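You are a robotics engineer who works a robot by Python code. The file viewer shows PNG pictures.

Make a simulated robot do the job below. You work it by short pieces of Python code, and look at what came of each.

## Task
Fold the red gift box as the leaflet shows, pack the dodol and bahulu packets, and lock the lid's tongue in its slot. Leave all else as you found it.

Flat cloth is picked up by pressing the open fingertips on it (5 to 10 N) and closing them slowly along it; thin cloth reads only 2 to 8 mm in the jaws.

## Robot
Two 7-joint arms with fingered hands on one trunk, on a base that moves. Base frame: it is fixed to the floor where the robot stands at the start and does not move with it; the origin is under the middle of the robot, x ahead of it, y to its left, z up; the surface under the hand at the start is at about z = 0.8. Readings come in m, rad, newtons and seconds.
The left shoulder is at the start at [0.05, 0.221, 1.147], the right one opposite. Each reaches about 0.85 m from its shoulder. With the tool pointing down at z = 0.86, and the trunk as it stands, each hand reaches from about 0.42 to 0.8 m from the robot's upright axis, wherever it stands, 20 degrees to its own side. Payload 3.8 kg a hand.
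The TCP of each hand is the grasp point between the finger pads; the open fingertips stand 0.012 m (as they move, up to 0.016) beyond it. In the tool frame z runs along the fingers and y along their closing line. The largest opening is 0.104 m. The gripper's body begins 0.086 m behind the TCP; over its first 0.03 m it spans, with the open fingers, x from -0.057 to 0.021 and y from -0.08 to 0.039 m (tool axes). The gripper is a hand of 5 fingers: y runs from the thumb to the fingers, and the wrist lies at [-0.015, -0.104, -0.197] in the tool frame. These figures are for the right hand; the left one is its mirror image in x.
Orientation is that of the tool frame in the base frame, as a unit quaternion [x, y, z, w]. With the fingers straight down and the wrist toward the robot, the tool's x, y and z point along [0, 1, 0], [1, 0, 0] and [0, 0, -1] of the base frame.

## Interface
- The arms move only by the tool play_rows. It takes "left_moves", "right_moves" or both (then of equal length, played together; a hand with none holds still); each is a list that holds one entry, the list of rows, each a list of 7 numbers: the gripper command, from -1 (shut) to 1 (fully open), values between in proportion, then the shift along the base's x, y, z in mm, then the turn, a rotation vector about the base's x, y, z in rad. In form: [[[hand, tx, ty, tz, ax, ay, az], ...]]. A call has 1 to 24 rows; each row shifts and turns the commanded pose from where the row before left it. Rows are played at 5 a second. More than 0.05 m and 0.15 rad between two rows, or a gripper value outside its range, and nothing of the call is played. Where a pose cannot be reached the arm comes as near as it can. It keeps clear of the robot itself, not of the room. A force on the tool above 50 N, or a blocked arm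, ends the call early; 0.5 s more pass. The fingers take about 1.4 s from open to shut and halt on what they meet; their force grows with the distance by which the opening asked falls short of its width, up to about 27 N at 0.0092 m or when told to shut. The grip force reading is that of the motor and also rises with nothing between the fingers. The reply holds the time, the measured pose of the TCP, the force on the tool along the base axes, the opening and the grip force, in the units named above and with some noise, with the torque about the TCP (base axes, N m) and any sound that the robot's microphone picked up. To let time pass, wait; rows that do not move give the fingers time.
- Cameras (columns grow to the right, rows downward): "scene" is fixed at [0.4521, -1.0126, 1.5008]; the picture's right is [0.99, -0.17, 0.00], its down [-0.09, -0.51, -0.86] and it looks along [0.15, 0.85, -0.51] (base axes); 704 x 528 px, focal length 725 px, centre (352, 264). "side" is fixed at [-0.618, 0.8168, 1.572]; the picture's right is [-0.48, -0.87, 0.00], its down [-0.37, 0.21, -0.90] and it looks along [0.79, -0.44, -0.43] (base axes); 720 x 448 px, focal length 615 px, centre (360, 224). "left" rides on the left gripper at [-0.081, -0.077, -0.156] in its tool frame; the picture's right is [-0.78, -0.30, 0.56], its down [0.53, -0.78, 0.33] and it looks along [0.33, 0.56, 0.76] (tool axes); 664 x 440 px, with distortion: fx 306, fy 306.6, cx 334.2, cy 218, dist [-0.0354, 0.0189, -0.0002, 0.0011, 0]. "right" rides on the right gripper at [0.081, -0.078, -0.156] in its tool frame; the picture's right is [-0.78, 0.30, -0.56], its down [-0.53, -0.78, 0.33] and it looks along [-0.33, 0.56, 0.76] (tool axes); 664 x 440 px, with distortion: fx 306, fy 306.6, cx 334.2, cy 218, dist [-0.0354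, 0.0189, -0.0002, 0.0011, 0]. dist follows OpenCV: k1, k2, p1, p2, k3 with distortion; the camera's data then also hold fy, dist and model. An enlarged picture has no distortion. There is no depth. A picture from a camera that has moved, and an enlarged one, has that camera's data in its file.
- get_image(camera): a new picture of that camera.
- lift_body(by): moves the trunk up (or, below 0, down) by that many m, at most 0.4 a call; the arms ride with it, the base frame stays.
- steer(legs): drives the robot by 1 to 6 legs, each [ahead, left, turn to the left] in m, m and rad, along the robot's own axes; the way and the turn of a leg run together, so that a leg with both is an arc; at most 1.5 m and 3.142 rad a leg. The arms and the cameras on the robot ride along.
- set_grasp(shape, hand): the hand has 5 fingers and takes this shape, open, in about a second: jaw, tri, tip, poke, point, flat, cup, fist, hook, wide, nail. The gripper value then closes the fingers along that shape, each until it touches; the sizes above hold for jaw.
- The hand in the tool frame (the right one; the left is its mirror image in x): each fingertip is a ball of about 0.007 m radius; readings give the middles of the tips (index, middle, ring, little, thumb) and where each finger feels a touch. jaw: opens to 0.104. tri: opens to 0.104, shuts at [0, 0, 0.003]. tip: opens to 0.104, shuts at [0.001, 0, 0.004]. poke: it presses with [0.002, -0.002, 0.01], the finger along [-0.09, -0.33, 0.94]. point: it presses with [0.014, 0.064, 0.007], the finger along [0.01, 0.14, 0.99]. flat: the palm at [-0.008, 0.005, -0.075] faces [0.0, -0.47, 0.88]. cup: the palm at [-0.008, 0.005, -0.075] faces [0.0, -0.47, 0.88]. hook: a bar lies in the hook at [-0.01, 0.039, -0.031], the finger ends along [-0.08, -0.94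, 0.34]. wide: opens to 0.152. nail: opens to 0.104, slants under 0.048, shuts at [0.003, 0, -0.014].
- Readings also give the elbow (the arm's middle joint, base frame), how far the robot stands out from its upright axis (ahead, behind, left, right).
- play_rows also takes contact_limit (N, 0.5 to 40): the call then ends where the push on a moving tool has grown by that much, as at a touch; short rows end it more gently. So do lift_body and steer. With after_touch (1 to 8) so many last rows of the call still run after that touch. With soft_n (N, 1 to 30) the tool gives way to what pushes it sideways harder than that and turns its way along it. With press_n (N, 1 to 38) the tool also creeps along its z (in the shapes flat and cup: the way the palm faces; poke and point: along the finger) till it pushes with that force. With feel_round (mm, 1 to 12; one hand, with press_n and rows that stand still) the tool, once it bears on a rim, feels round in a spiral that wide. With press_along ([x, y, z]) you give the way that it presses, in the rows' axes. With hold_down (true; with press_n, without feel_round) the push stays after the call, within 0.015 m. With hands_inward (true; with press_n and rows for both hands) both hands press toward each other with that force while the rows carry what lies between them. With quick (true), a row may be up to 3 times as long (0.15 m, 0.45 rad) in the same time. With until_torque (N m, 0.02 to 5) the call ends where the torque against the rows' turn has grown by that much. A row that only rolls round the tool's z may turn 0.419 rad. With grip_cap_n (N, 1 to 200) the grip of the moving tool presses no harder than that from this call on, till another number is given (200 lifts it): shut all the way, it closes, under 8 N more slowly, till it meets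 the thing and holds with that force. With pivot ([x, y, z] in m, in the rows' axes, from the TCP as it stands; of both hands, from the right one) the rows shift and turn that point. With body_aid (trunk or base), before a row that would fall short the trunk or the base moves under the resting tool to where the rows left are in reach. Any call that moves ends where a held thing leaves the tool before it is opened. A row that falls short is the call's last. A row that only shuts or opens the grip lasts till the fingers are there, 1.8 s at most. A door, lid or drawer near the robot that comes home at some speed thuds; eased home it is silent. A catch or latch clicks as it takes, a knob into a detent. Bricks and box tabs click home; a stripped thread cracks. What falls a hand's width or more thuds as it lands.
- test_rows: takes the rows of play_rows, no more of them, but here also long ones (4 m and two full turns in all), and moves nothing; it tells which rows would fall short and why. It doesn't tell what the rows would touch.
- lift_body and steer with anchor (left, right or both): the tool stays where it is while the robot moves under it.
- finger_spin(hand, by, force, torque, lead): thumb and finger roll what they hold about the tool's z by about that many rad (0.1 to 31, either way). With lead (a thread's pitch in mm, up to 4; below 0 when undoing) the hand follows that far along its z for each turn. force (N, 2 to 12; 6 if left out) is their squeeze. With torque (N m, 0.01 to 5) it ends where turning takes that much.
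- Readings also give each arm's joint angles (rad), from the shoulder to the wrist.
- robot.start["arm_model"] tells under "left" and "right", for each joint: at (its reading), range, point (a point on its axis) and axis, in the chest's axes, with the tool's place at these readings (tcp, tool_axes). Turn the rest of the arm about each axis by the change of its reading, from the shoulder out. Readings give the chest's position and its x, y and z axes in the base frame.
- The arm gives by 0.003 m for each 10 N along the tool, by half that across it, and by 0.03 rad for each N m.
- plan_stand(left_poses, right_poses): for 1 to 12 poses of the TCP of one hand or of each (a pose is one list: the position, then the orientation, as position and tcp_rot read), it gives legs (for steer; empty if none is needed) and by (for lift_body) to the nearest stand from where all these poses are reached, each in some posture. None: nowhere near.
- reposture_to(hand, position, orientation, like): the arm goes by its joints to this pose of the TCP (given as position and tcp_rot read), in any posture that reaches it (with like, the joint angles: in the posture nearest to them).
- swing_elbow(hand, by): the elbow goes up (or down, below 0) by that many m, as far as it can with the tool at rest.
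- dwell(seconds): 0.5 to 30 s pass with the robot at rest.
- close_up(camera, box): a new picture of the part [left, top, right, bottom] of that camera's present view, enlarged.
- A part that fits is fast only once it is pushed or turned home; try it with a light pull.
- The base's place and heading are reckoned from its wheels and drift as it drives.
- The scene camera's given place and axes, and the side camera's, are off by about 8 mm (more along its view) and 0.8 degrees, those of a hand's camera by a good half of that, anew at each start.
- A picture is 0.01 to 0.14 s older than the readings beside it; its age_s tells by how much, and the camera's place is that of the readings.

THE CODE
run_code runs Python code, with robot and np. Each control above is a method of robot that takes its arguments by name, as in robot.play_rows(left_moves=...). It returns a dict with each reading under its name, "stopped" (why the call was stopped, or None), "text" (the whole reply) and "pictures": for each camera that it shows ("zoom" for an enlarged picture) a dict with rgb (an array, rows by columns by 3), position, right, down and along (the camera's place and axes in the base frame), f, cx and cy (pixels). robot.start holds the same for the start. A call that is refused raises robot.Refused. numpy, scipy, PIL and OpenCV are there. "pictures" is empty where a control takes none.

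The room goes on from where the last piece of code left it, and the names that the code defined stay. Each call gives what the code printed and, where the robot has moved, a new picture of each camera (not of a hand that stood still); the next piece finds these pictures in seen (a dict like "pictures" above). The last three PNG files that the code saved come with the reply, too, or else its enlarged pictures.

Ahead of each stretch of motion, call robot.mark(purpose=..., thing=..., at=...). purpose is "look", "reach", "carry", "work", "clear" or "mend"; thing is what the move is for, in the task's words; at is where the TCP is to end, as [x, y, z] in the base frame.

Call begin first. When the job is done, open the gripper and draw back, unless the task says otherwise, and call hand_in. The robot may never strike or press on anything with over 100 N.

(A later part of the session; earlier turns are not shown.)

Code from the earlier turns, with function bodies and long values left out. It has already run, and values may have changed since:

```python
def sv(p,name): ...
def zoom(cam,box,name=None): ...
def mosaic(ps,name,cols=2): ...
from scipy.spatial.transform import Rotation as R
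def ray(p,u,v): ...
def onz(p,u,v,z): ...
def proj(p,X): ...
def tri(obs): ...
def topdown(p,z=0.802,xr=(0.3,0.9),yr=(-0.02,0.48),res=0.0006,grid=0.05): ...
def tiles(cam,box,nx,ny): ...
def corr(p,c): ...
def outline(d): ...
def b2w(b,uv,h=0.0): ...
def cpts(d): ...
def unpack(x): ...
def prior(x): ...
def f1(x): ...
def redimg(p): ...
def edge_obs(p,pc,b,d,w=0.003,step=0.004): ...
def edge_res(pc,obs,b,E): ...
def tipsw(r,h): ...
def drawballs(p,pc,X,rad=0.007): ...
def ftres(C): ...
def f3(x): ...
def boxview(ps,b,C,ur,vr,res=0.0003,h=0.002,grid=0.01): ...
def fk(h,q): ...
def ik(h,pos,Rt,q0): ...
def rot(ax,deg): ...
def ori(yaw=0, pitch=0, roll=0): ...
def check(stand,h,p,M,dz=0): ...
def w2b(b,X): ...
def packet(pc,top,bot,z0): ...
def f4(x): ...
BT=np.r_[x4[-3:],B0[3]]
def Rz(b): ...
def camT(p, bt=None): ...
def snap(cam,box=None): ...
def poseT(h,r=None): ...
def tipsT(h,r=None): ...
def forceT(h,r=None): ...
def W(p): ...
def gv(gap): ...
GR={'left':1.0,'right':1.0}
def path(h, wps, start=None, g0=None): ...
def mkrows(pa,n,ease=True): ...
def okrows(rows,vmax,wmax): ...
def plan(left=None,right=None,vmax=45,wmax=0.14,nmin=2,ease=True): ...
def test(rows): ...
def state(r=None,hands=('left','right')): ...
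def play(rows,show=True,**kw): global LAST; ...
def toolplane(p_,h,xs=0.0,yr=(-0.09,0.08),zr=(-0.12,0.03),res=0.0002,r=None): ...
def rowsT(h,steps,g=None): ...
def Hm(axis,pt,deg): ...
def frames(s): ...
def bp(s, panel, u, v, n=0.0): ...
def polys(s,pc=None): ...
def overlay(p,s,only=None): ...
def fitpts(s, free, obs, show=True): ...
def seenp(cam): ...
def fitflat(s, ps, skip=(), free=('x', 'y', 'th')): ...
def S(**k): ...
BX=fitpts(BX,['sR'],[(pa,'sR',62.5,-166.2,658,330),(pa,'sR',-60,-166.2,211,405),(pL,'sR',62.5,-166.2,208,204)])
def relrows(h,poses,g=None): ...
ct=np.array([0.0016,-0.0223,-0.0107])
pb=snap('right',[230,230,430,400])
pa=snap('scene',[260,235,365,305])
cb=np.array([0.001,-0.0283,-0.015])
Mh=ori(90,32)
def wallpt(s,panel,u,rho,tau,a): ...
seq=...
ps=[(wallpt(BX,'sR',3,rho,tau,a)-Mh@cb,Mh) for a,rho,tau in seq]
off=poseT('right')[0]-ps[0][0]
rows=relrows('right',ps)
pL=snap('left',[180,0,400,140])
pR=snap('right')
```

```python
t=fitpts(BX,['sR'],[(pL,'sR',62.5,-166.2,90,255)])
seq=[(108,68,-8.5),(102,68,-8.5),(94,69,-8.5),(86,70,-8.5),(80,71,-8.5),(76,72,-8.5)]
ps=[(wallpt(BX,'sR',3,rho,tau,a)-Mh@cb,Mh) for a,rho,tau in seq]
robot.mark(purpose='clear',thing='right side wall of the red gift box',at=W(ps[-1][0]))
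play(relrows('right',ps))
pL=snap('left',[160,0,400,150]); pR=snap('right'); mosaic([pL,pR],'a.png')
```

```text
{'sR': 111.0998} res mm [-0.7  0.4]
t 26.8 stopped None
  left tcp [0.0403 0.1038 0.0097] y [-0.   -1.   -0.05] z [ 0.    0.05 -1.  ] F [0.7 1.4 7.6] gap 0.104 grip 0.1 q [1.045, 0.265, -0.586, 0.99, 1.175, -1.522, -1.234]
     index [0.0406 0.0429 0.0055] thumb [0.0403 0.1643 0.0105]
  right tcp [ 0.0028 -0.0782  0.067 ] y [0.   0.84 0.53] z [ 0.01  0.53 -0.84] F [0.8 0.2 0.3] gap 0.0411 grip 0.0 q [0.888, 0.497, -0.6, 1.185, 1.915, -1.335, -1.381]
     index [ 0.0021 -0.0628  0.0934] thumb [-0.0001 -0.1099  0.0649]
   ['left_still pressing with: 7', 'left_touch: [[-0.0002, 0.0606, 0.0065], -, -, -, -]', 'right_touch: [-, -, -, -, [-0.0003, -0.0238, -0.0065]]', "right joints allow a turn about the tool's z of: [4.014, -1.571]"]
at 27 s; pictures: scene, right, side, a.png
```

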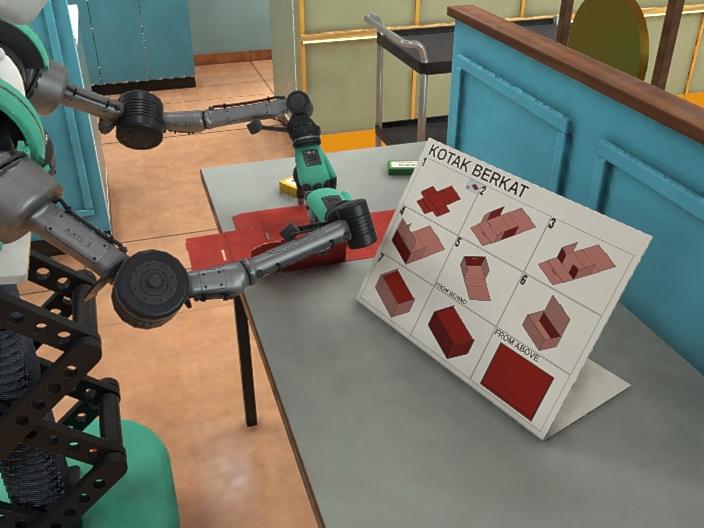

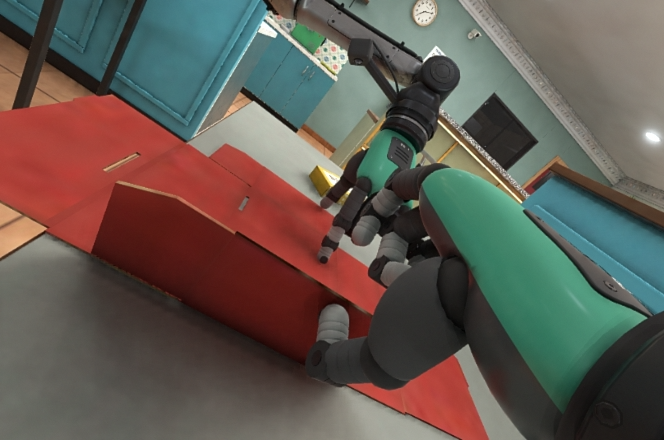

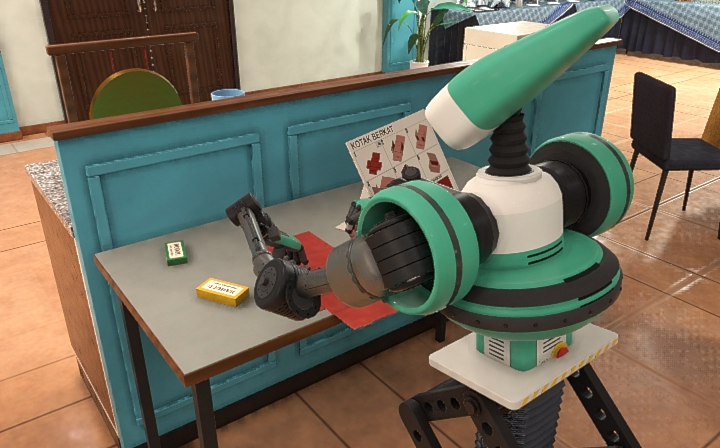

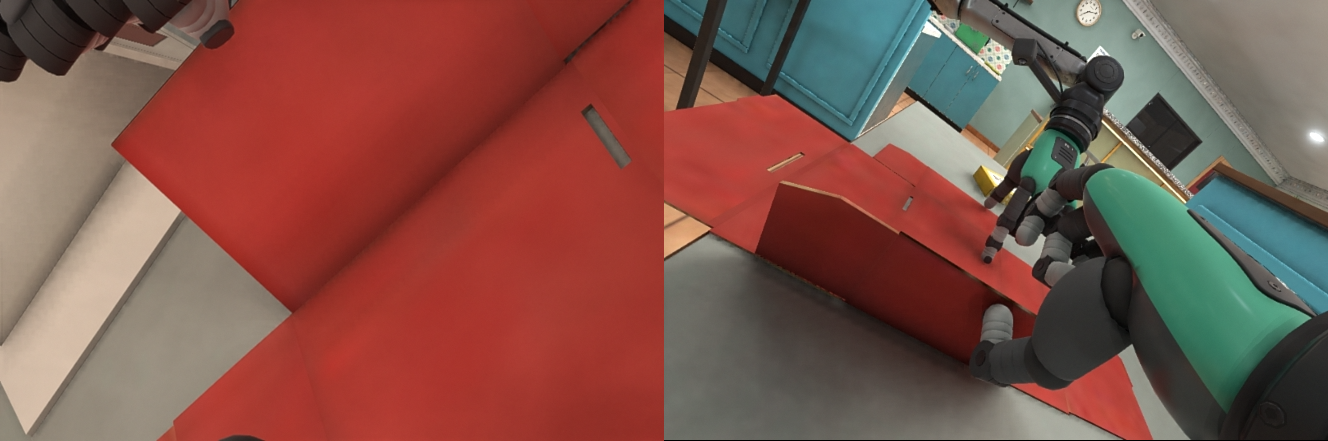

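```python
t=fitpts(BX,['sR'],[(pL,'sR',62.5,-166.2,112,145)])
seq=[(76,72,-8.5),(71,71,-8.5),(64,70,-8.5),(58,69,-8.5),(54,68,-8.5)]
ps=[(wallpt(BX,'sR',3,rho,tau,a)-Mh@cb,Mh) for a,rho,tau in seq]
robot.mark(purpose='clear',thing='right side wall of the red gift box',at=W(ps[-1][0]))
play(relrows('right',ps))
pL=snap('left',[160,0,400,150]); pR=snap('right'); mosaic([pL,pR],'a.png')
```

```text
{'sR': 75.0222} res mm [0.1 0. ]
t 28.0 stopped None
  left tcp [0.0401 0.1038 0.0097] y [-0.   -1.   -0.05] z [ 0.    0.05 -1.  ] F [-0.8  1.   6.8] gap 0.104 grip 0.1 q [1.045, 0.265, -0.586, 0.99, 1.175, -1.524, -1.234]
     index [0.0403 0.0429 0.0055] thumb [0.0402 0.1643 0.0105]
  right tcp [ 0.0026 -0.099   0.0496] y [-0.    0.85  0.53] z [ 0.01  0.53 -0.85] F [ 0.3 -0.8 -0.2] gap 0.0409 grip 0.1 q [0.869, 0.51, -0.583, 1.133, 1.927, -1.368, -1.447]
     index [ 0.0019 -0.0835  0.076 ] thumb [ 0.     -0.1306  0.0475]
   ['left_still pressing with: 7', 'left_touch: [[0.0001, 0.0609, 0.0056], -, -, -, -]', "right joints allow a turn about the tool's z of: [4.189, -1.571]"]
at 28 s; pictures: scene, right, side, a.png
```

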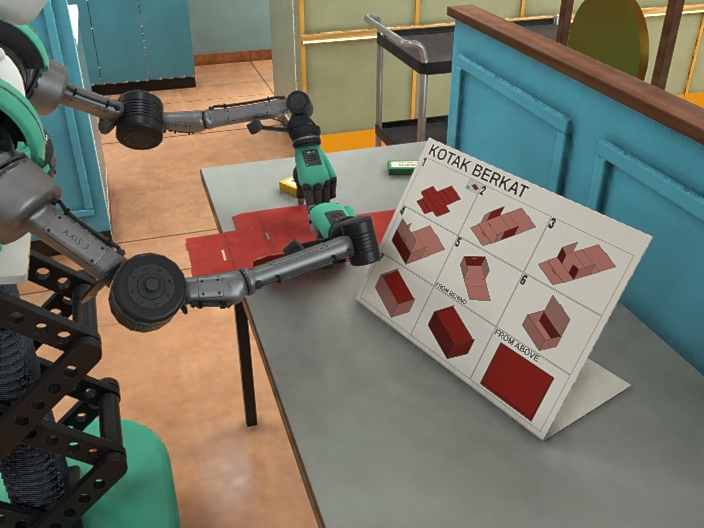

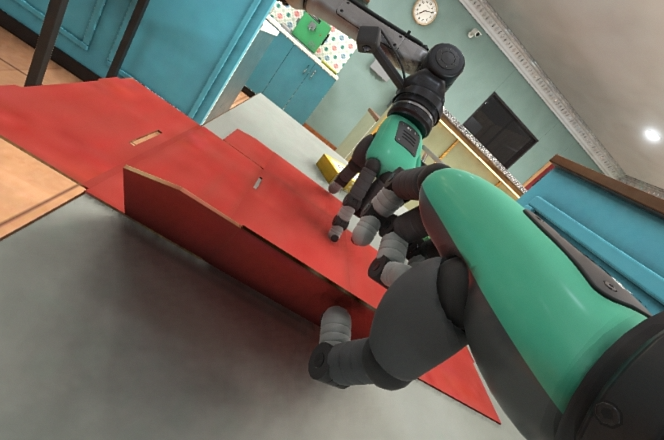

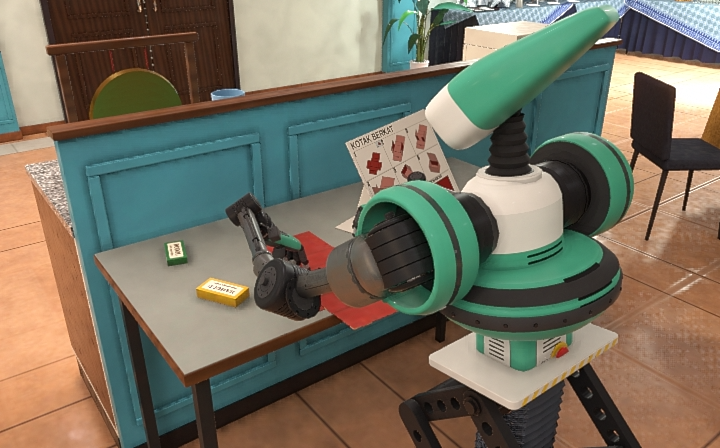

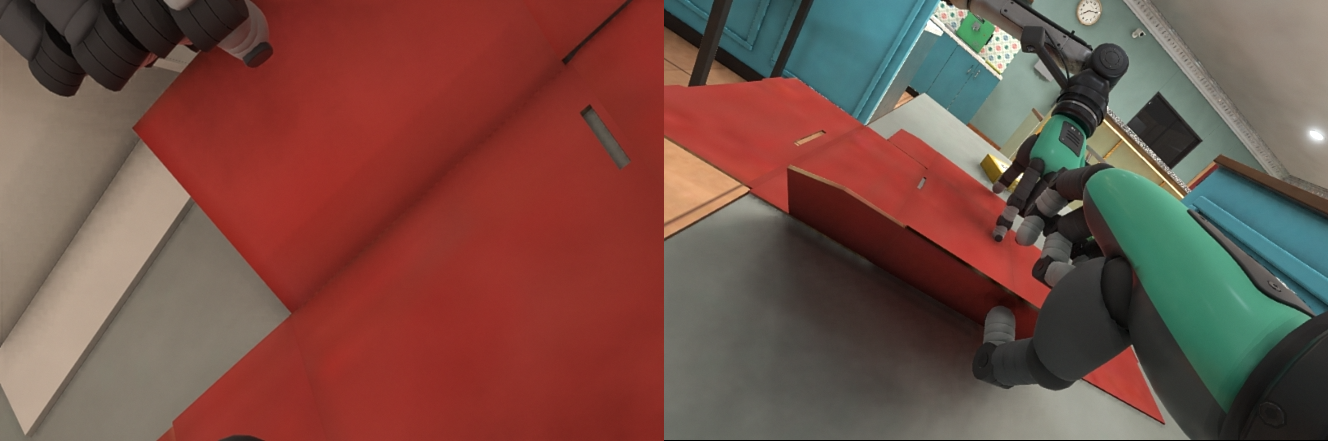

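```python
t=fitpts(BX,['sR'],[(pL,'sR',62.5,-166.2,133,128)])
BX['sR']=t['sR']
```

```text
{'sR': 55.2393} res mm [0.  1.1]
at 28 s; pictures: none, as the robot has not moved
```

```python
def abspath(h,poses): 
    return relrows(h,[poseT(h)]+poses)
seq=[(62,67,-8.5,31),(76,67,-8.5,30),(92,67,-8.5,28),(108,66,-8.5,26),(122,66,-8.7,24),(133,66,-9,22),(141,66,-9.2,21),(145,66,-9.3,20)]
ps=[(wallpt(BX,'sR',3,rho,tau,a)-ori(90,pt)@cb,ori(90,pt)) for a,rho,tau,pt in seq]
robot.mark(purpose='work',thing='right side wall of the red gift box',at=W(ps[-1][0]))
rows=abspath('right',ps); rows['right']+=[[GR['right'],0,0,0,0,0,0]]*2
play(rows,contact_limit=5)
pL=snap('left',[160,0,400,150]); pR=snap('right'); mosaic([pL,pR],'a.png')
```

```text
t 32.8 stopped None
  left tcp [0.0402 0.1036 0.0098] y [-0.   -1.   -0.06] z [ 0.    0.06 -1.  ] F [0.3 1.5 7.6] gap 0.104 grip 0.0 q [1.045, 0.265, -0.586, 0.991, 1.175, -1.524, -1.232]
     index [0.0404 0.0427 0.0054] thumb [0.0402 0.1641 0.0108]
  right tcp [ 0.0022 -0.0079  0.041 ] y [-0.    0.94  0.34] z [-0.    0.34 -0.94] F [ 1.7 -3.1  2.7] gap 0.0416 grip 0.0 q [0.986, 0.391, -0.787, 1.208, 1.689, -1.227, -1.187]
     index [0.0016 0.0129 0.0634] thumb [-0.003  -0.0399  0.0467]
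   ['left_mean force: [0.57, 0.99, 6.98]', 'left_still pressing with: 7', 'left_touch: [[0.0011, 0.061, 0.006], -, -, -, -]', 'right_mean force: [0.43, -1.94, 1.99]', 'right_touch: [-, -, -, -, [0.0018, -0.0223, -0.0078]]', "right joints allow a turn about the tool's z of: [4.014, -0.873]"]
at 33 s; pictures: scene, right, side, a.png
```

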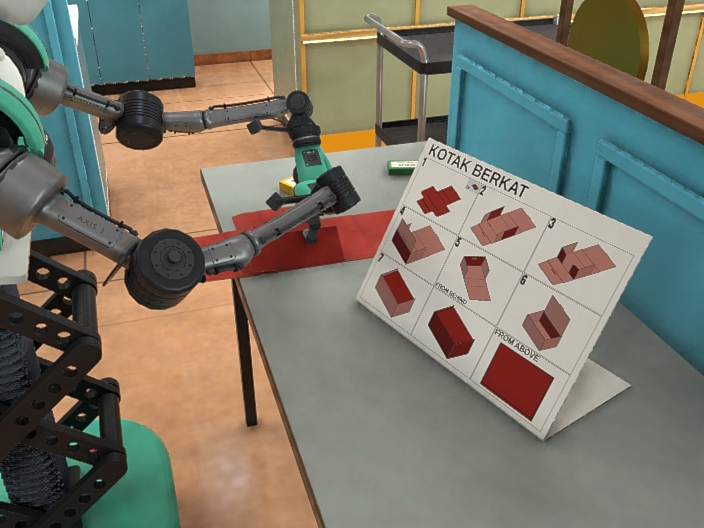

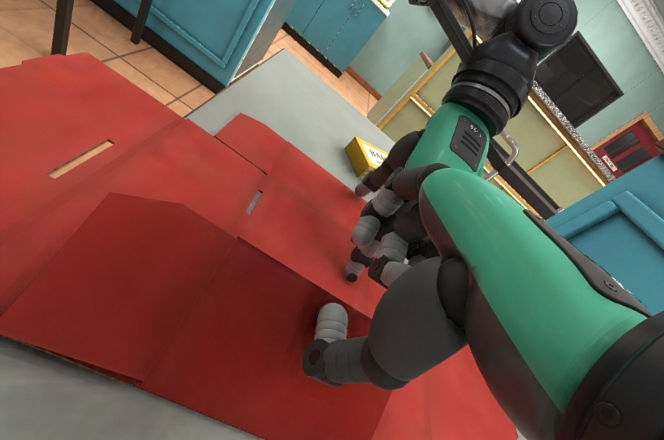

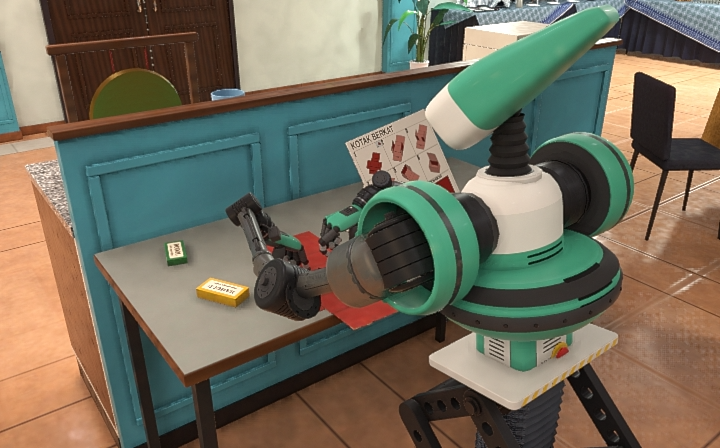

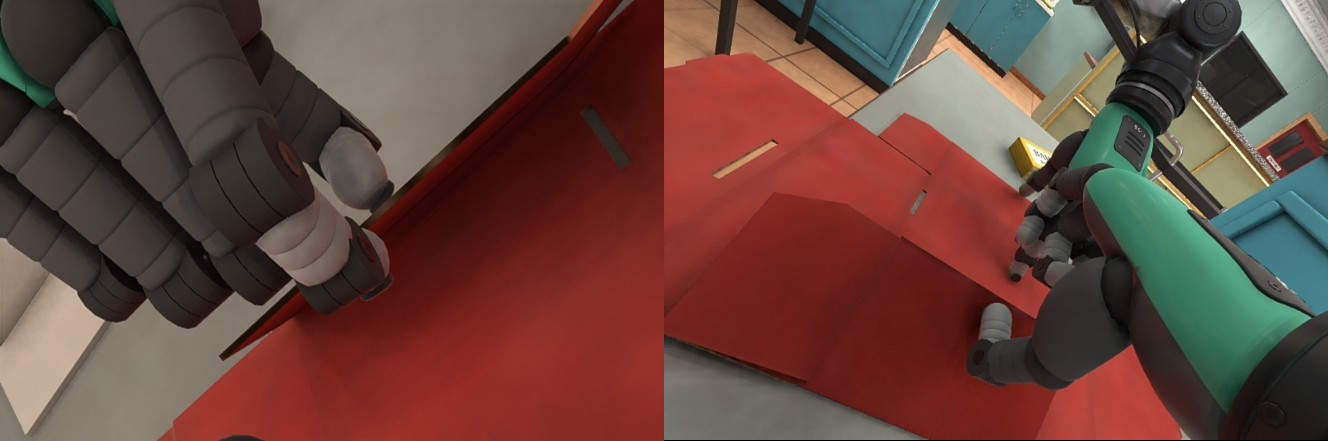

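```python
t=fitpts(BX,['sR'],[(pL,'sR',62.5,-166.2,222,358)])
seq=[(140,67,-9.2,20),(130,68,-9,20),(116,69,-8.7,20),(102,70,-8.5,20),(88,70,-8.5,20),(77,70,-8.5,20),(70,70,-8.5,20)]
ps=[(wallpt(BX,'sR',3,rho,tau,a)-ori(90,pt)@cb,ori(90,pt)) for a,rho,tau,pt in seq]
robot.mark(purpose='clear',thing='right side wall of the red gift box',at=W(ps[-1][0]))
play(abspath('right',ps))
pL=snap('left',[160,0,400,150]); pR=snap('right'); mosaic([pL,pR],'a.png')
```

```text
{'sR': 142.2416} res mm [-0.4  0.4]
t 34.6 stopped None
  left tcp [0.0402 0.1037 0.0097] y [ 0.   -1.   -0.05] z [ 0.    0.05 -1.  ] F [1.1 0.3 6.9] gap 0.104 grip 0.0 q [1.045, 0.265, -0.586, 0.991, 1.175, -1.524, -1.232]
     index [0.0396 0.0423 0.0054] thumb [0.0401 0.1642 0.0105]
  right tcp [-0.0015 -0.0883  0.0615] y [-0.    0.94  0.34] z [-0.    0.34 -0.94] F [ 0.6 -0.9 -0.1] gap 0.041 grip 0.0 q [0.953, 0.541, -0.689, 1.265, 1.765, -1.34, -1.237]
     index [-0.0021 -0.0675  0.084 ] thumb [-0.003  -0.1198  0.0662]
   ['left_still pressing with: 7', 'left_touch: [[0.0003, 0.0608, 0.0057], -, -, -, -]', "right joints allow a turn about the tool's z of: [4.014, -1.745]"]
at 35 s; pictures: scene, right, side, a.png
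```

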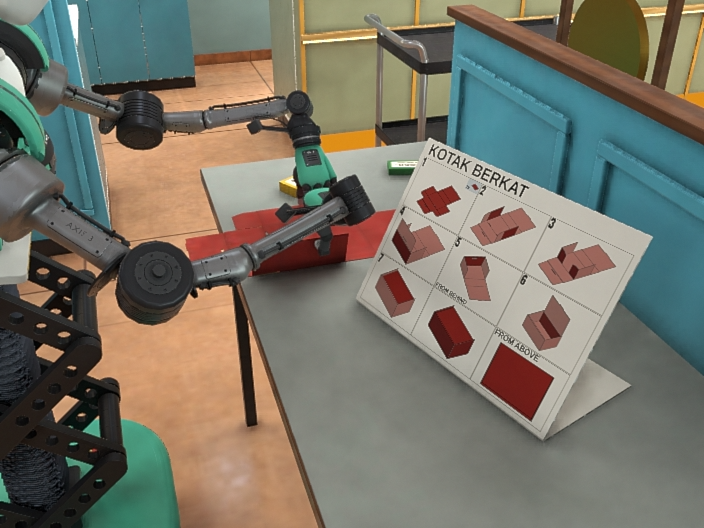

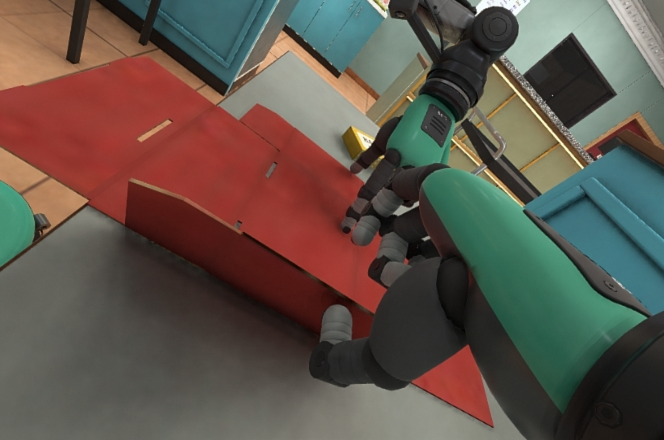

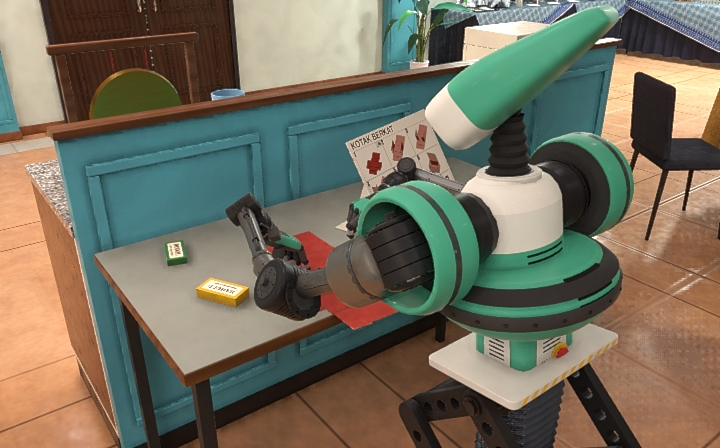

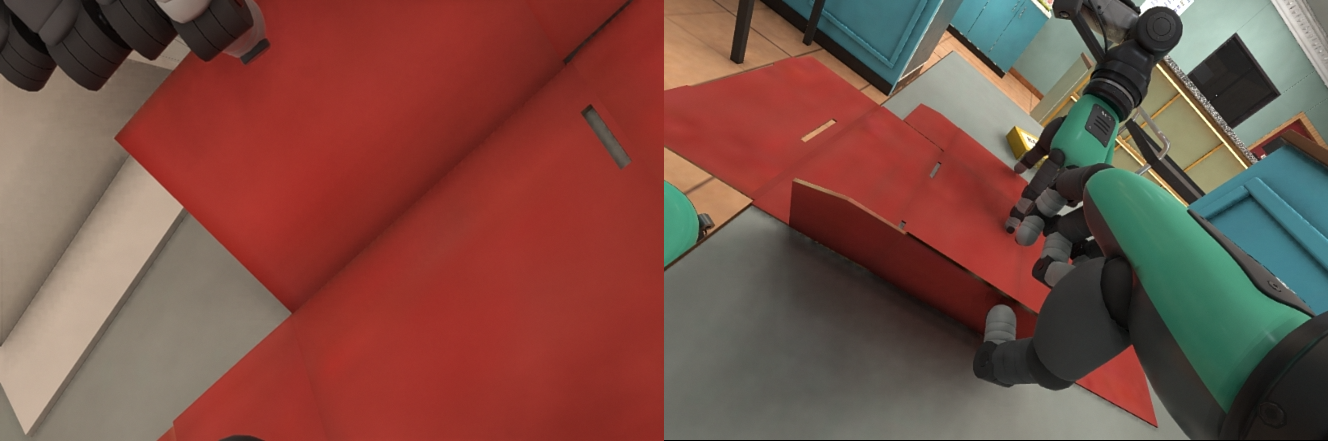

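```python
t=fitpts(BX,['sR'],[(pL,'sR',62.5,-166.2,115,138)])
BX['sR']=t['sR']
mosaic([overlay(pL,BX),overlay(pR,BX)],'a.png')
```

```text
{'sR': 69.4571} res mm [0.2 0.2]
at 35 s; pictures: a.png
```

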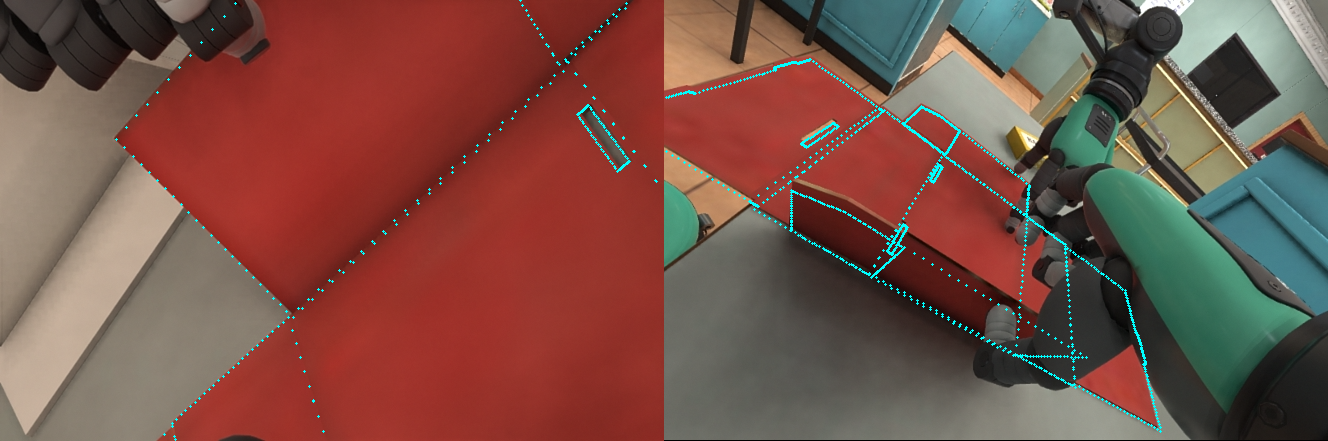

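```python
BX['sR']=71
robot.mark(purpose='reach',thing='floor of the red gift box',at=W((0.028,-0.105,0.012)))
LAST=robot.set_grasp(shape='jaw',hand='right'); GR['right']=1.0
rows=plan(right=[((0.015,-0.100,0.045),ori(89,8),1),((0.028,-0.104,0.019),ori(88,-3),1)],vmax=20,wmax=0.1)
play(rows)
robot.mark(purpose='work',thing='hold the floor of the red gift box down',at=W((0.028,-0.105,0.012)))
play(rowsT('right',[(0,0,-3),(0,0,0),(0,0,0),(0,0,0)]),press_n=11,hold_down=True)
```

```text
t 37.3 stopped None
  left tcp [0.0403 0.1037 0.0097] y [ 0.   -1.   -0.05] z [ 0.    0.05 -1.  ] F [0.2 0.2 8.2] gap 0.104 grip 0.1 q [1.045, 0.265, -0.586, 0.991, 1.175, -1.524, -1.232]
     index [0.0397 0.0423 0.0054] thumb [0.0402 0.1642 0.0105]
  right tcp [ 0.0283 -0.1048  0.0196] y [ 0.04  1.   -0.05] z [-0.   -0.05 -1.  ] F [0.7 0.2 0.4] gap 0.0972 grip 0.0 q [1.141, 0.45, -0.923, 1.114, 1.48, -1.358, -1.1]
     index [ 0.025  -0.0472  0.0141] thumb [ 0.0256 -0.1635  0.0214]
   ['left_still pressing with: 7', 'left_touch: [[0.0004, 0.0616, 0.0056], -, -, -, -]', "right joints allow a turn about the tool's z of: [2.793, -0.524]"]
t 38.5 stopped None
  left tcp [0.0403 0.1053 0.0097] y [-0.   -1.   -0.06] z [ 0.    0.06 -1.  ] F [0.4 0.1 6.8] gap 0.104 grip 0.1 q [1.045, 0.265, -0.588, 0.99, 1.173, -1.522, -1.232]
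     index [0.0396 0.0439 0.0052] thumb [0.0403 0.1658 0.0107]
  right tcp [ 0.0306 -0.1042  0.0128] y [ 0.04  1.   -0.02] z [ 0.01 -0.02 -1.  ] F [-0.1 -2.5 11. ] gap 0.0962 grip 0.0 q [1.124, 0.449, -0.911, 1.101, 1.491, -1.339, -1.127]
     index [ 0.0274 -0.0465  0.0086] thumb [ 0.0278 -0.1629  0.0132]
   ['left_mean force: [0.62, 0.81, 6.68]', 'left_still pressing with: 7', 'left_touch: [[0.0005, 0.0609, 0.0052], -, -, -, -]', 'right_mean force: [-0.36, -2.1, 9.45]', 'right_still pressing with: 11', 'right_touch: [-, [-0.0084, 0.0605, 0.0102], -, -, -]', "right joints allow a turn about the tool's z of: [2.793, -0.524]"]
at 39 s; pictures: scene, right, side
```

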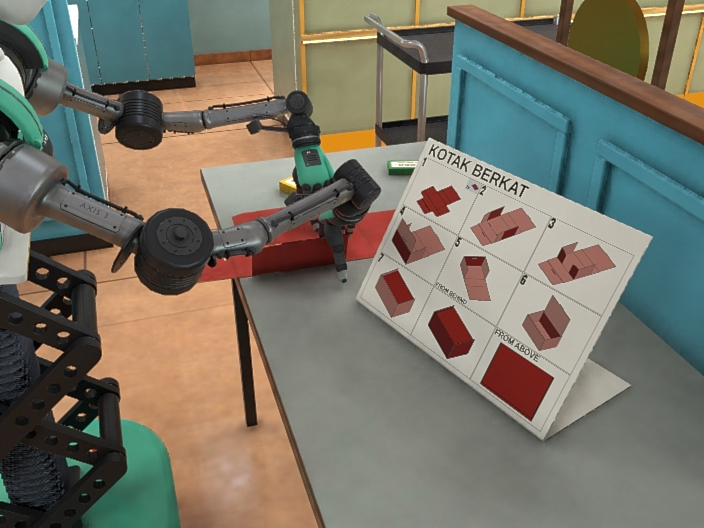

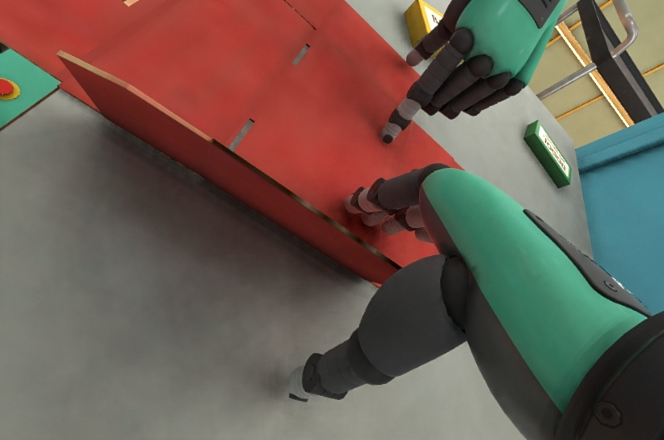

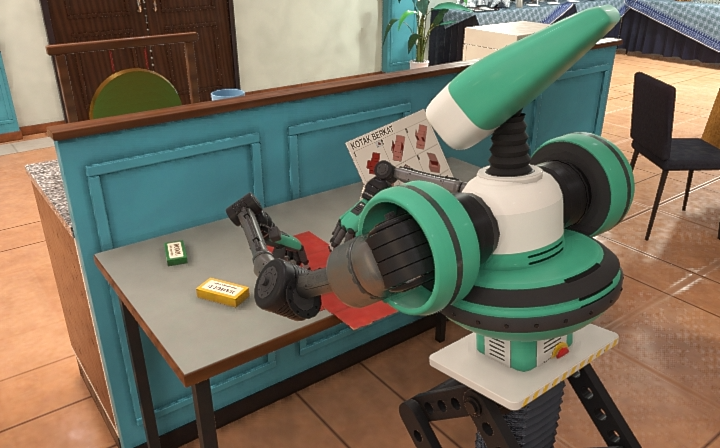

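```python
robot.mark(purpose='reach',thing='left side wall of the red gift box',at=W((0.012,0.153,-0.004)))
rows=plan(left=[((0.034,0.115,0.028),ori(-91,0),gv(0.08)),((0.016,0.148,0.024),ori(-92,4),gv(0.04)),((0.012,0.153,0.008),ori(-92,4),gv(0.04)),((0.012,0.153,-0.003),ori(-92,4),gv(0.04))],vmax=13,wmax=0.1)
play(rows)
print(LAST['left_fingertips'])
pL=snap('left'); pR=snap('right',[250,0,520,160])
BX=fitflat(BX,[pL],skip=range(14,19))
mosaic([overlay(pL,BX),overlay(pR,BX)],'a.png')
```

```text
t 41.2 stopped None
  left tcp [ 0.0105  0.1529 -0.0063] y [-0.04 -1.    0.05] z [-0.01 -0.05 -1.  ] F [-0.1 -0.5  0.5] gap 0.0405 grip 0.1 q [0.906, 0.391, -0.482, 1.103, 1.292, -1.567, -1.346]
     index [0.0085 0.1272 0.009 ] thumb [0.0107 0.182  0.0075]
  right tcp [ 0.0305 -0.1046  0.0128] y [ 0.04  1.   -0.03] z [ 0.   -0.03 -1.  ] F [-2.1 -3.3 10.1] gap 0.0964 grip 0.0 q [1.126, 0.45, -0.911, 1.101, 1.492, -1.342, -1.129]
     index [ 0.0273 -0.0469  0.0085] thumb [ 0.0279 -0.1633  0.0133]
   ['right_still pressing with: 11', 'right_touch: [-, [-0.0088, 0.0619, 0.0113], -, -, -]', "left joints allow a turn about the tool's z of: [0.698, -4.014]"]
[[-0.0012, 0.0265, -0.014], [0.0096, -0.0042, -0.0467], [0.0246, -0.0079, -0.055], [0.0362, -0.0086, -0.0623], [-0.001, -0.0283, -0.0153]]
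pose [0.0003 0.0042] -2.1836040598937916 62 0.1521125883552461
at 42 s; pictures: scene, left, side, a.png
```

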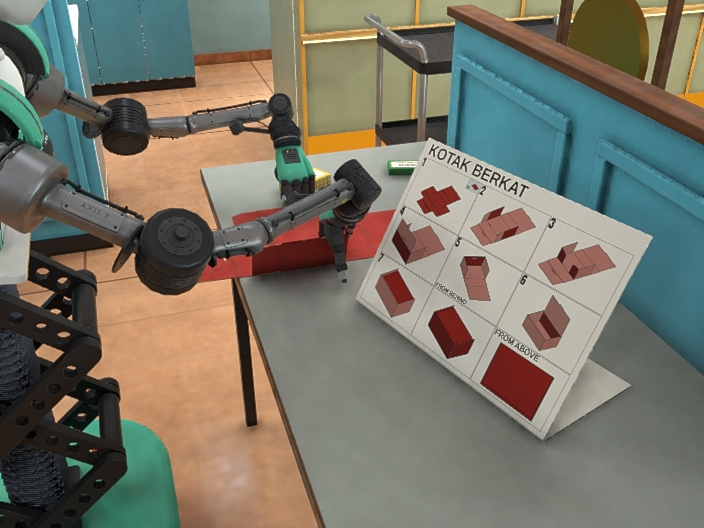

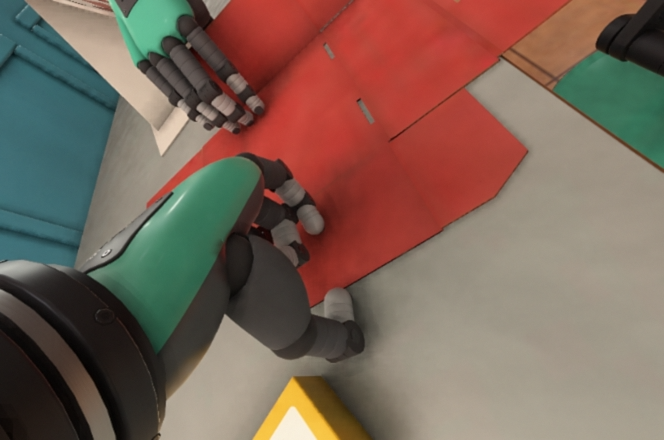

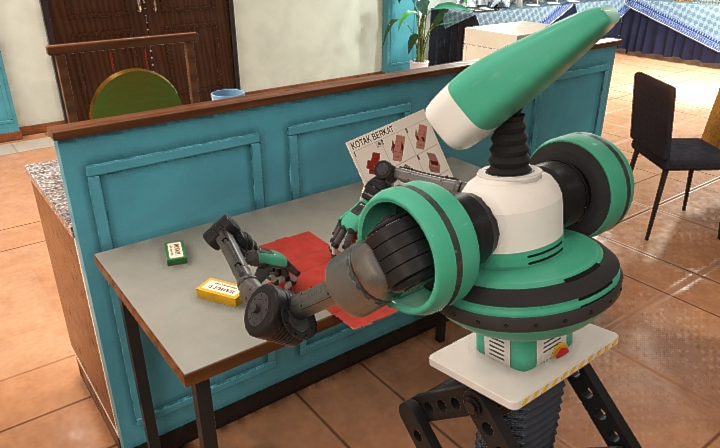

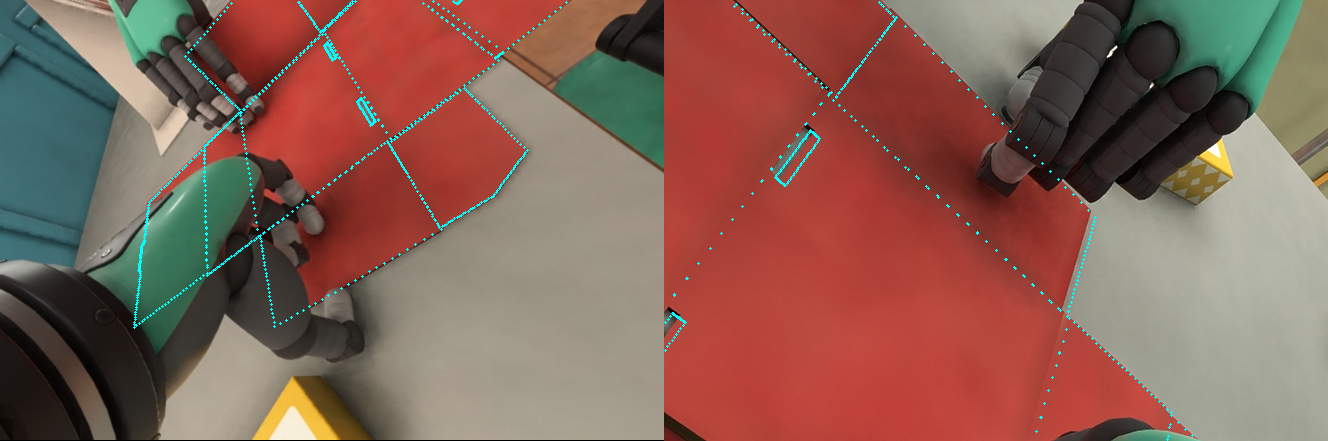

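```python
robot.mark(purpose='work',thing='left side wall of the red gift box',at=W((0.011,0.143,0.012)))
play(rowsT('left',[(0,-1,0,-0.015,0,0),(0,-2.5,0,-0.012,0,0),(0,-2.5,0),(0,-2,0),(0,-1.2,0),(0,0,0)]),press_n=2.5)
```

```text
t 43.3 stopped None
  left tcp [ 0.0114  0.1469 -0.0064] y [-0.03 -1.    0.08] z [-0.01 -0.08 -1.  ] F [1.8 5.4 3.3] gap 0.0408 grip 0.1 q [0.901, 0.38, -0.473, 1.096, 1.302, -1.557, -1.353]
     index [0.0093 0.1216 0.0096] thumb [0.0106 0.1766 0.0059]
  right tcp [ 0.0306 -0.1044  0.0129] y [ 0.04  1.   -0.02] z [ 0.01 -0.02 -1.  ] F [-1.1 -4.6 10.8] gap 0.0965 grip 0.1 q [1.124, 0.45, -0.909, 1.101, 1.492, -1.342, -1.131]
     index [ 0.0274 -0.0467  0.0087] thumb [ 0.0278 -0.1631  0.0133]
   ['left_touch: [-, -, -, -, [0.0021, -0.026, -0.0078]]', 'right_still pressing with: 11', 'right_touch: [-, [-0.0093, 0.0616, 0.0104], -, -, -]', "left joints allow a turn about the tool's z of: [0.698, -4.014]"]
at 43 s; pictures: scene, left, side
```

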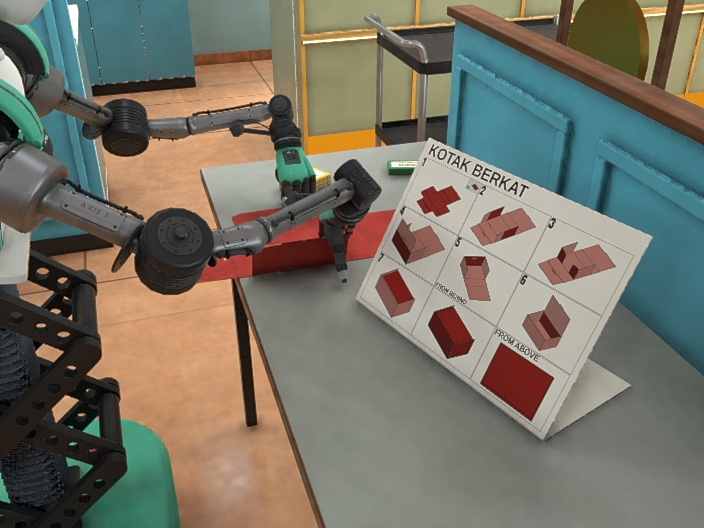

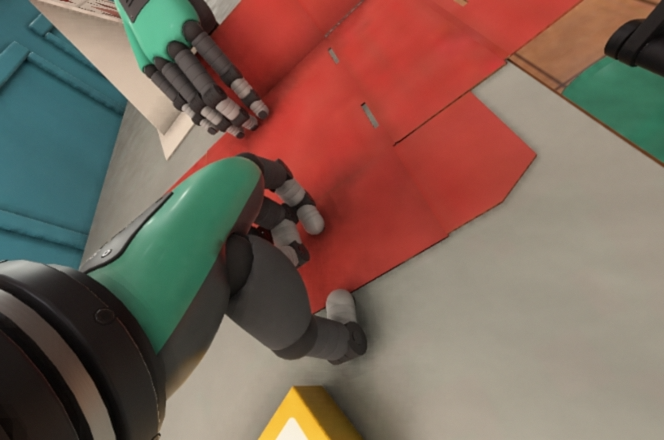

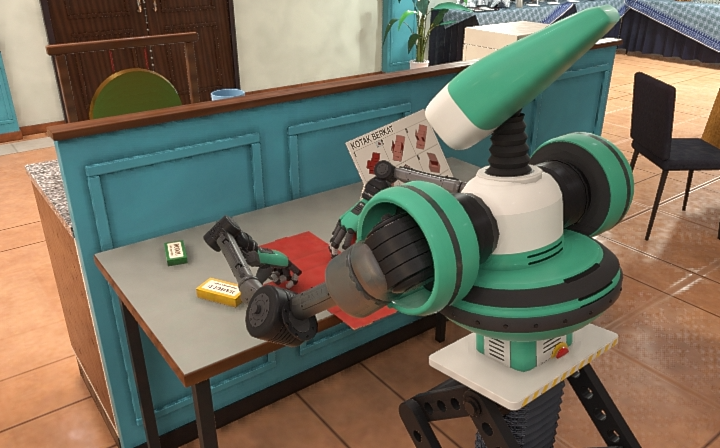

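```python
ctl=np.array([0.0,-0.0223,-0.0075])
seq=[(0,4.5,0),(1.2,4.5,0.4),(3.5,5.5,0.7),(6.5,8,0.8),(10,11,0.8),(14,15,0.8),(18,19,0.8),(22,22,0.8)]
ps=[(bp(S(sL=a),'sL',4,166.2)-[0,dl/1000,0]-ori(-92,pt)@ctl,ori(-92,pt)) for a,pt,dl in seq]
robot.mark(purpose='work',thing='left side wall of the red gift box',at=W(ps[-1][0]))
play(relrows('left',ps))
pL=snap('left',[240,200,460,400]); pR=snap('right',[250,0,520,160]); mosaic([pL,pR],'a.png')
```

```text
t 45.3 stopped None
  left tcp [0.0091 0.1402 0.031 ] y [-0.03 -0.93  0.38] z [-0.02 -0.38 -0.93] F [-0.7  8.8  2.5] gap 0.0411 grip 0.1 q [0.876, 0.365, -0.314, 1.028, 1.511, -1.613, -1.449]
     index [0.0074 0.121  0.0539] thumb [0.0076 0.1718 0.036 ]
  right tcp [ 0.031  -0.1047  0.0131] y [ 0.04  1.   -0.03] z [ 0.01 -0.03 -1.  ] F [-0.2 -3.7 10.4] gap 0.0973 grip 0.1 q [1.124, 0.452, -0.909, 1.101, 1.491, -1.34, -1.129]
     index [ 0.028  -0.047   0.0088] thumb [ 0.0282 -0.1634  0.0136]
   ['left_touch: [-, -, -, -, [-0.0001, -0.0215, -0.0089]]', 'right_still pressing with: 11', 'right_touch: [-, [-0.008, 0.0624, 0.0106], -, -, -]', "left joints allow a turn about the tool's z of: [0.698, -2.967]"]
at 46 s; pictures: scene, left, side, a.png
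```

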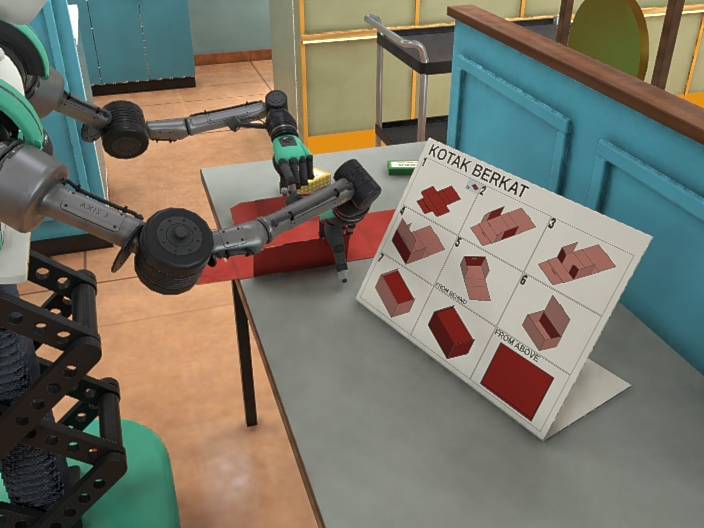

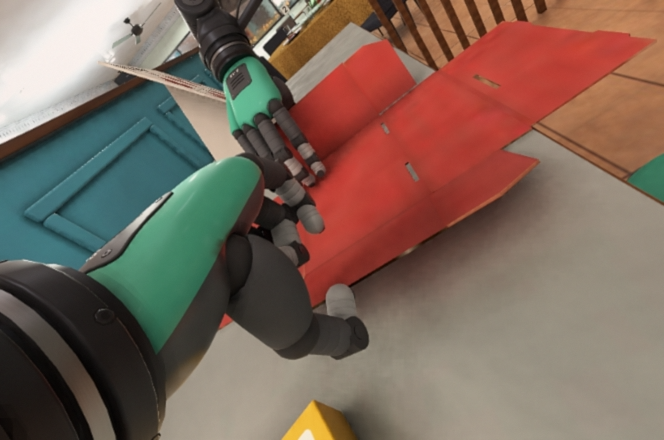

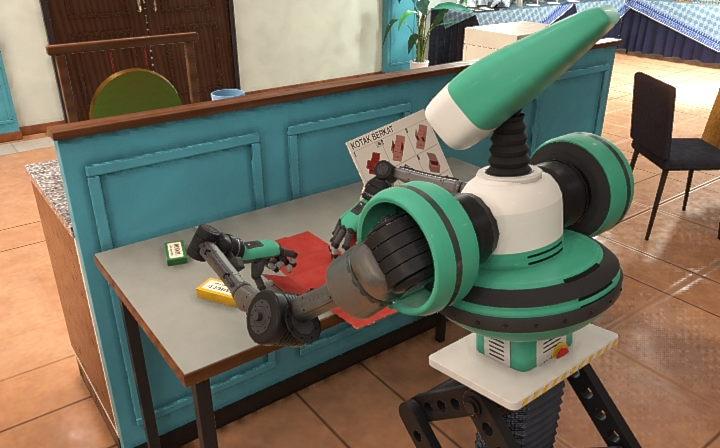

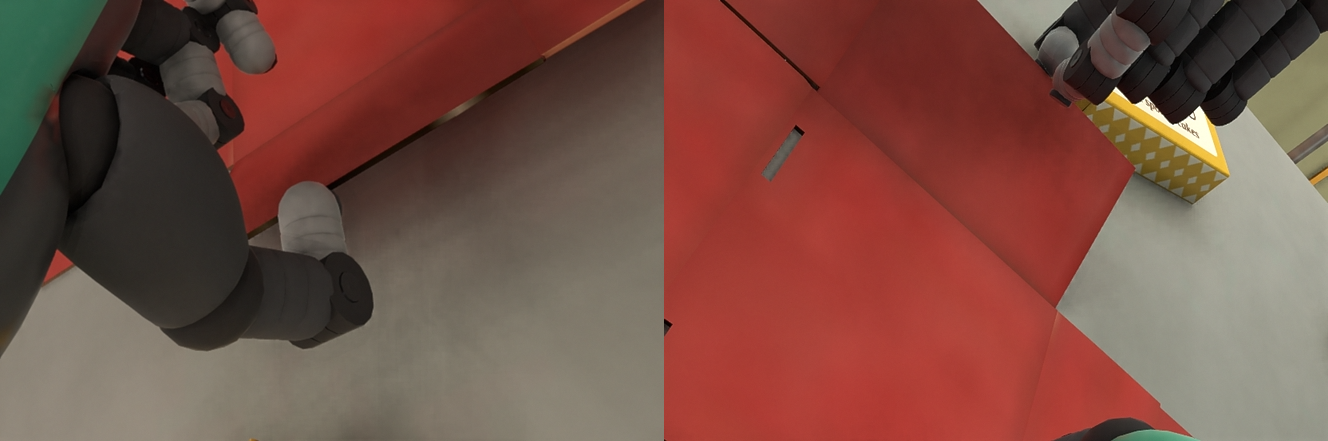

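```python
cmd=np.array([0.0105,0.1529-0.0092,-0.0075])+ps[-1][0]-ps[0][0]; print('cmd',cmd,'meas',poseT('left')[0])
BX.update(y=0.0036,th=-2.1)
cbl=np.array([-0.001,-0.0283,-0.015])
new=[(cmd,ps[-1][1])]
for a,pt,dl in [(27,25.5,3.8),(33,29,3.2),(40,32,2.8)]:
    new.append((bp(S(sL=a),'sL',4,166.2)-[0,dl/1000,0]-ori(-92,pt)@np.array([0,-0.0217,-0.009]),ori(-92,pt)))
for a,rho,tau,pt in [(48,81.0,-3.0,32),(57,80.5,-4.2,32),(67,79.5,-5.6,32),(77,77.5,-7.0,32),(87,74,-8.3,31),(97,70,-8.5,29),(108,68,-8.5,27),(120,66,-8.7,25),(130,66,-9,23),(137,66,-9.2,21),(141,66,-9.3,20),(142,66,-9.3,20)]:
    new.append((wallpt(BX,'sL',4,rho,tau,a)-ori(-92,pt)@cbl,ori(-92,pt)))
print(np.array([n[0] for n in new]))
robot.mark(purpose='work',thing='left side wall of the red gift box',at=W(new[-1][0]))
rows=relrows('left',new); rows['left']+=[[GR['left'],0,0,0,0,0,0]]*2
play(rows)
pR=snap('right',[230,0,520,190]); pL=snap('left'); mosaic([pL,pR],'a.png')
```

```text
cmd [0.0103 0.1367 0.028 ] meas [0.0091 0.1402 0.031 ]
[[0.0103 0.1367 0.028 ]
 [0.0093 0.1341 0.0366]
 [0.0091 0.1308 0.0449]
 [0.0089 0.1259 0.0535]
 [0.0096 0.1183 0.0615]
 [0.0092 0.1093 0.0685]
 [0.0088 0.0981 0.0743]
 [0.0084 0.0862 0.0772]
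 [0.0079 0.074  0.0762]
 [0.0075 0.0618 0.0721]
 [0.007  0.0489 0.0678]
 [0.0066 0.0364 0.0609]
 [0.0062 0.0265 0.0546]
 [0.006  0.0201 0.0489]
 [0.0058 0.0167 0.0453]
 [0.0058 0.0159 0.0445]]
t 49.5 stopped None
  left tcp [0.0058 0.0144 0.0463] y [-0.03 -0.94  0.35] z [-0.02 -0.35 -0.94] F [0.2 1.4 0.8] gap 0.0403 grip 0.0 q [0.883, 0.197, -0.429, 1.15, 1.389, -1.471, -1.243]
     index [ 0.0039 -0.0056  0.0686] thumb [0.0031 0.0465 0.0504]
  right tcp [ 0.0318 -0.1042  0.0143] y [ 0.04  1.   -0.02] z [ 0.01 -0.02 -1.  ] F [ 0.5 -1.8 11. ] gap 0.0972 grip 0.1 q [1.122, 0.452, -0.908, 1.105, 1.491, -1.337, -1.126]
     index [ 0.0289 -0.0465  0.0102] thumb [ 0.0288 -0.1629  0.0146]
   ['left_mean force: [0.24, 1.31, 0.77]', 'left_touch: [-, -, -, -, [-0.0003, -0.022, -0.0077]]', 'right_mean force: [0.94, -1.84, 11.02]', 'right_still pressing with: 11', 'right_touch: [-, [-0.0086, 0.0622, 0.0113], -, -, -]', "left joints allow a turn about the tool's z of: [0.698, -2.967]"]
at 50 s; pictures: scene, left, side, a.png
```

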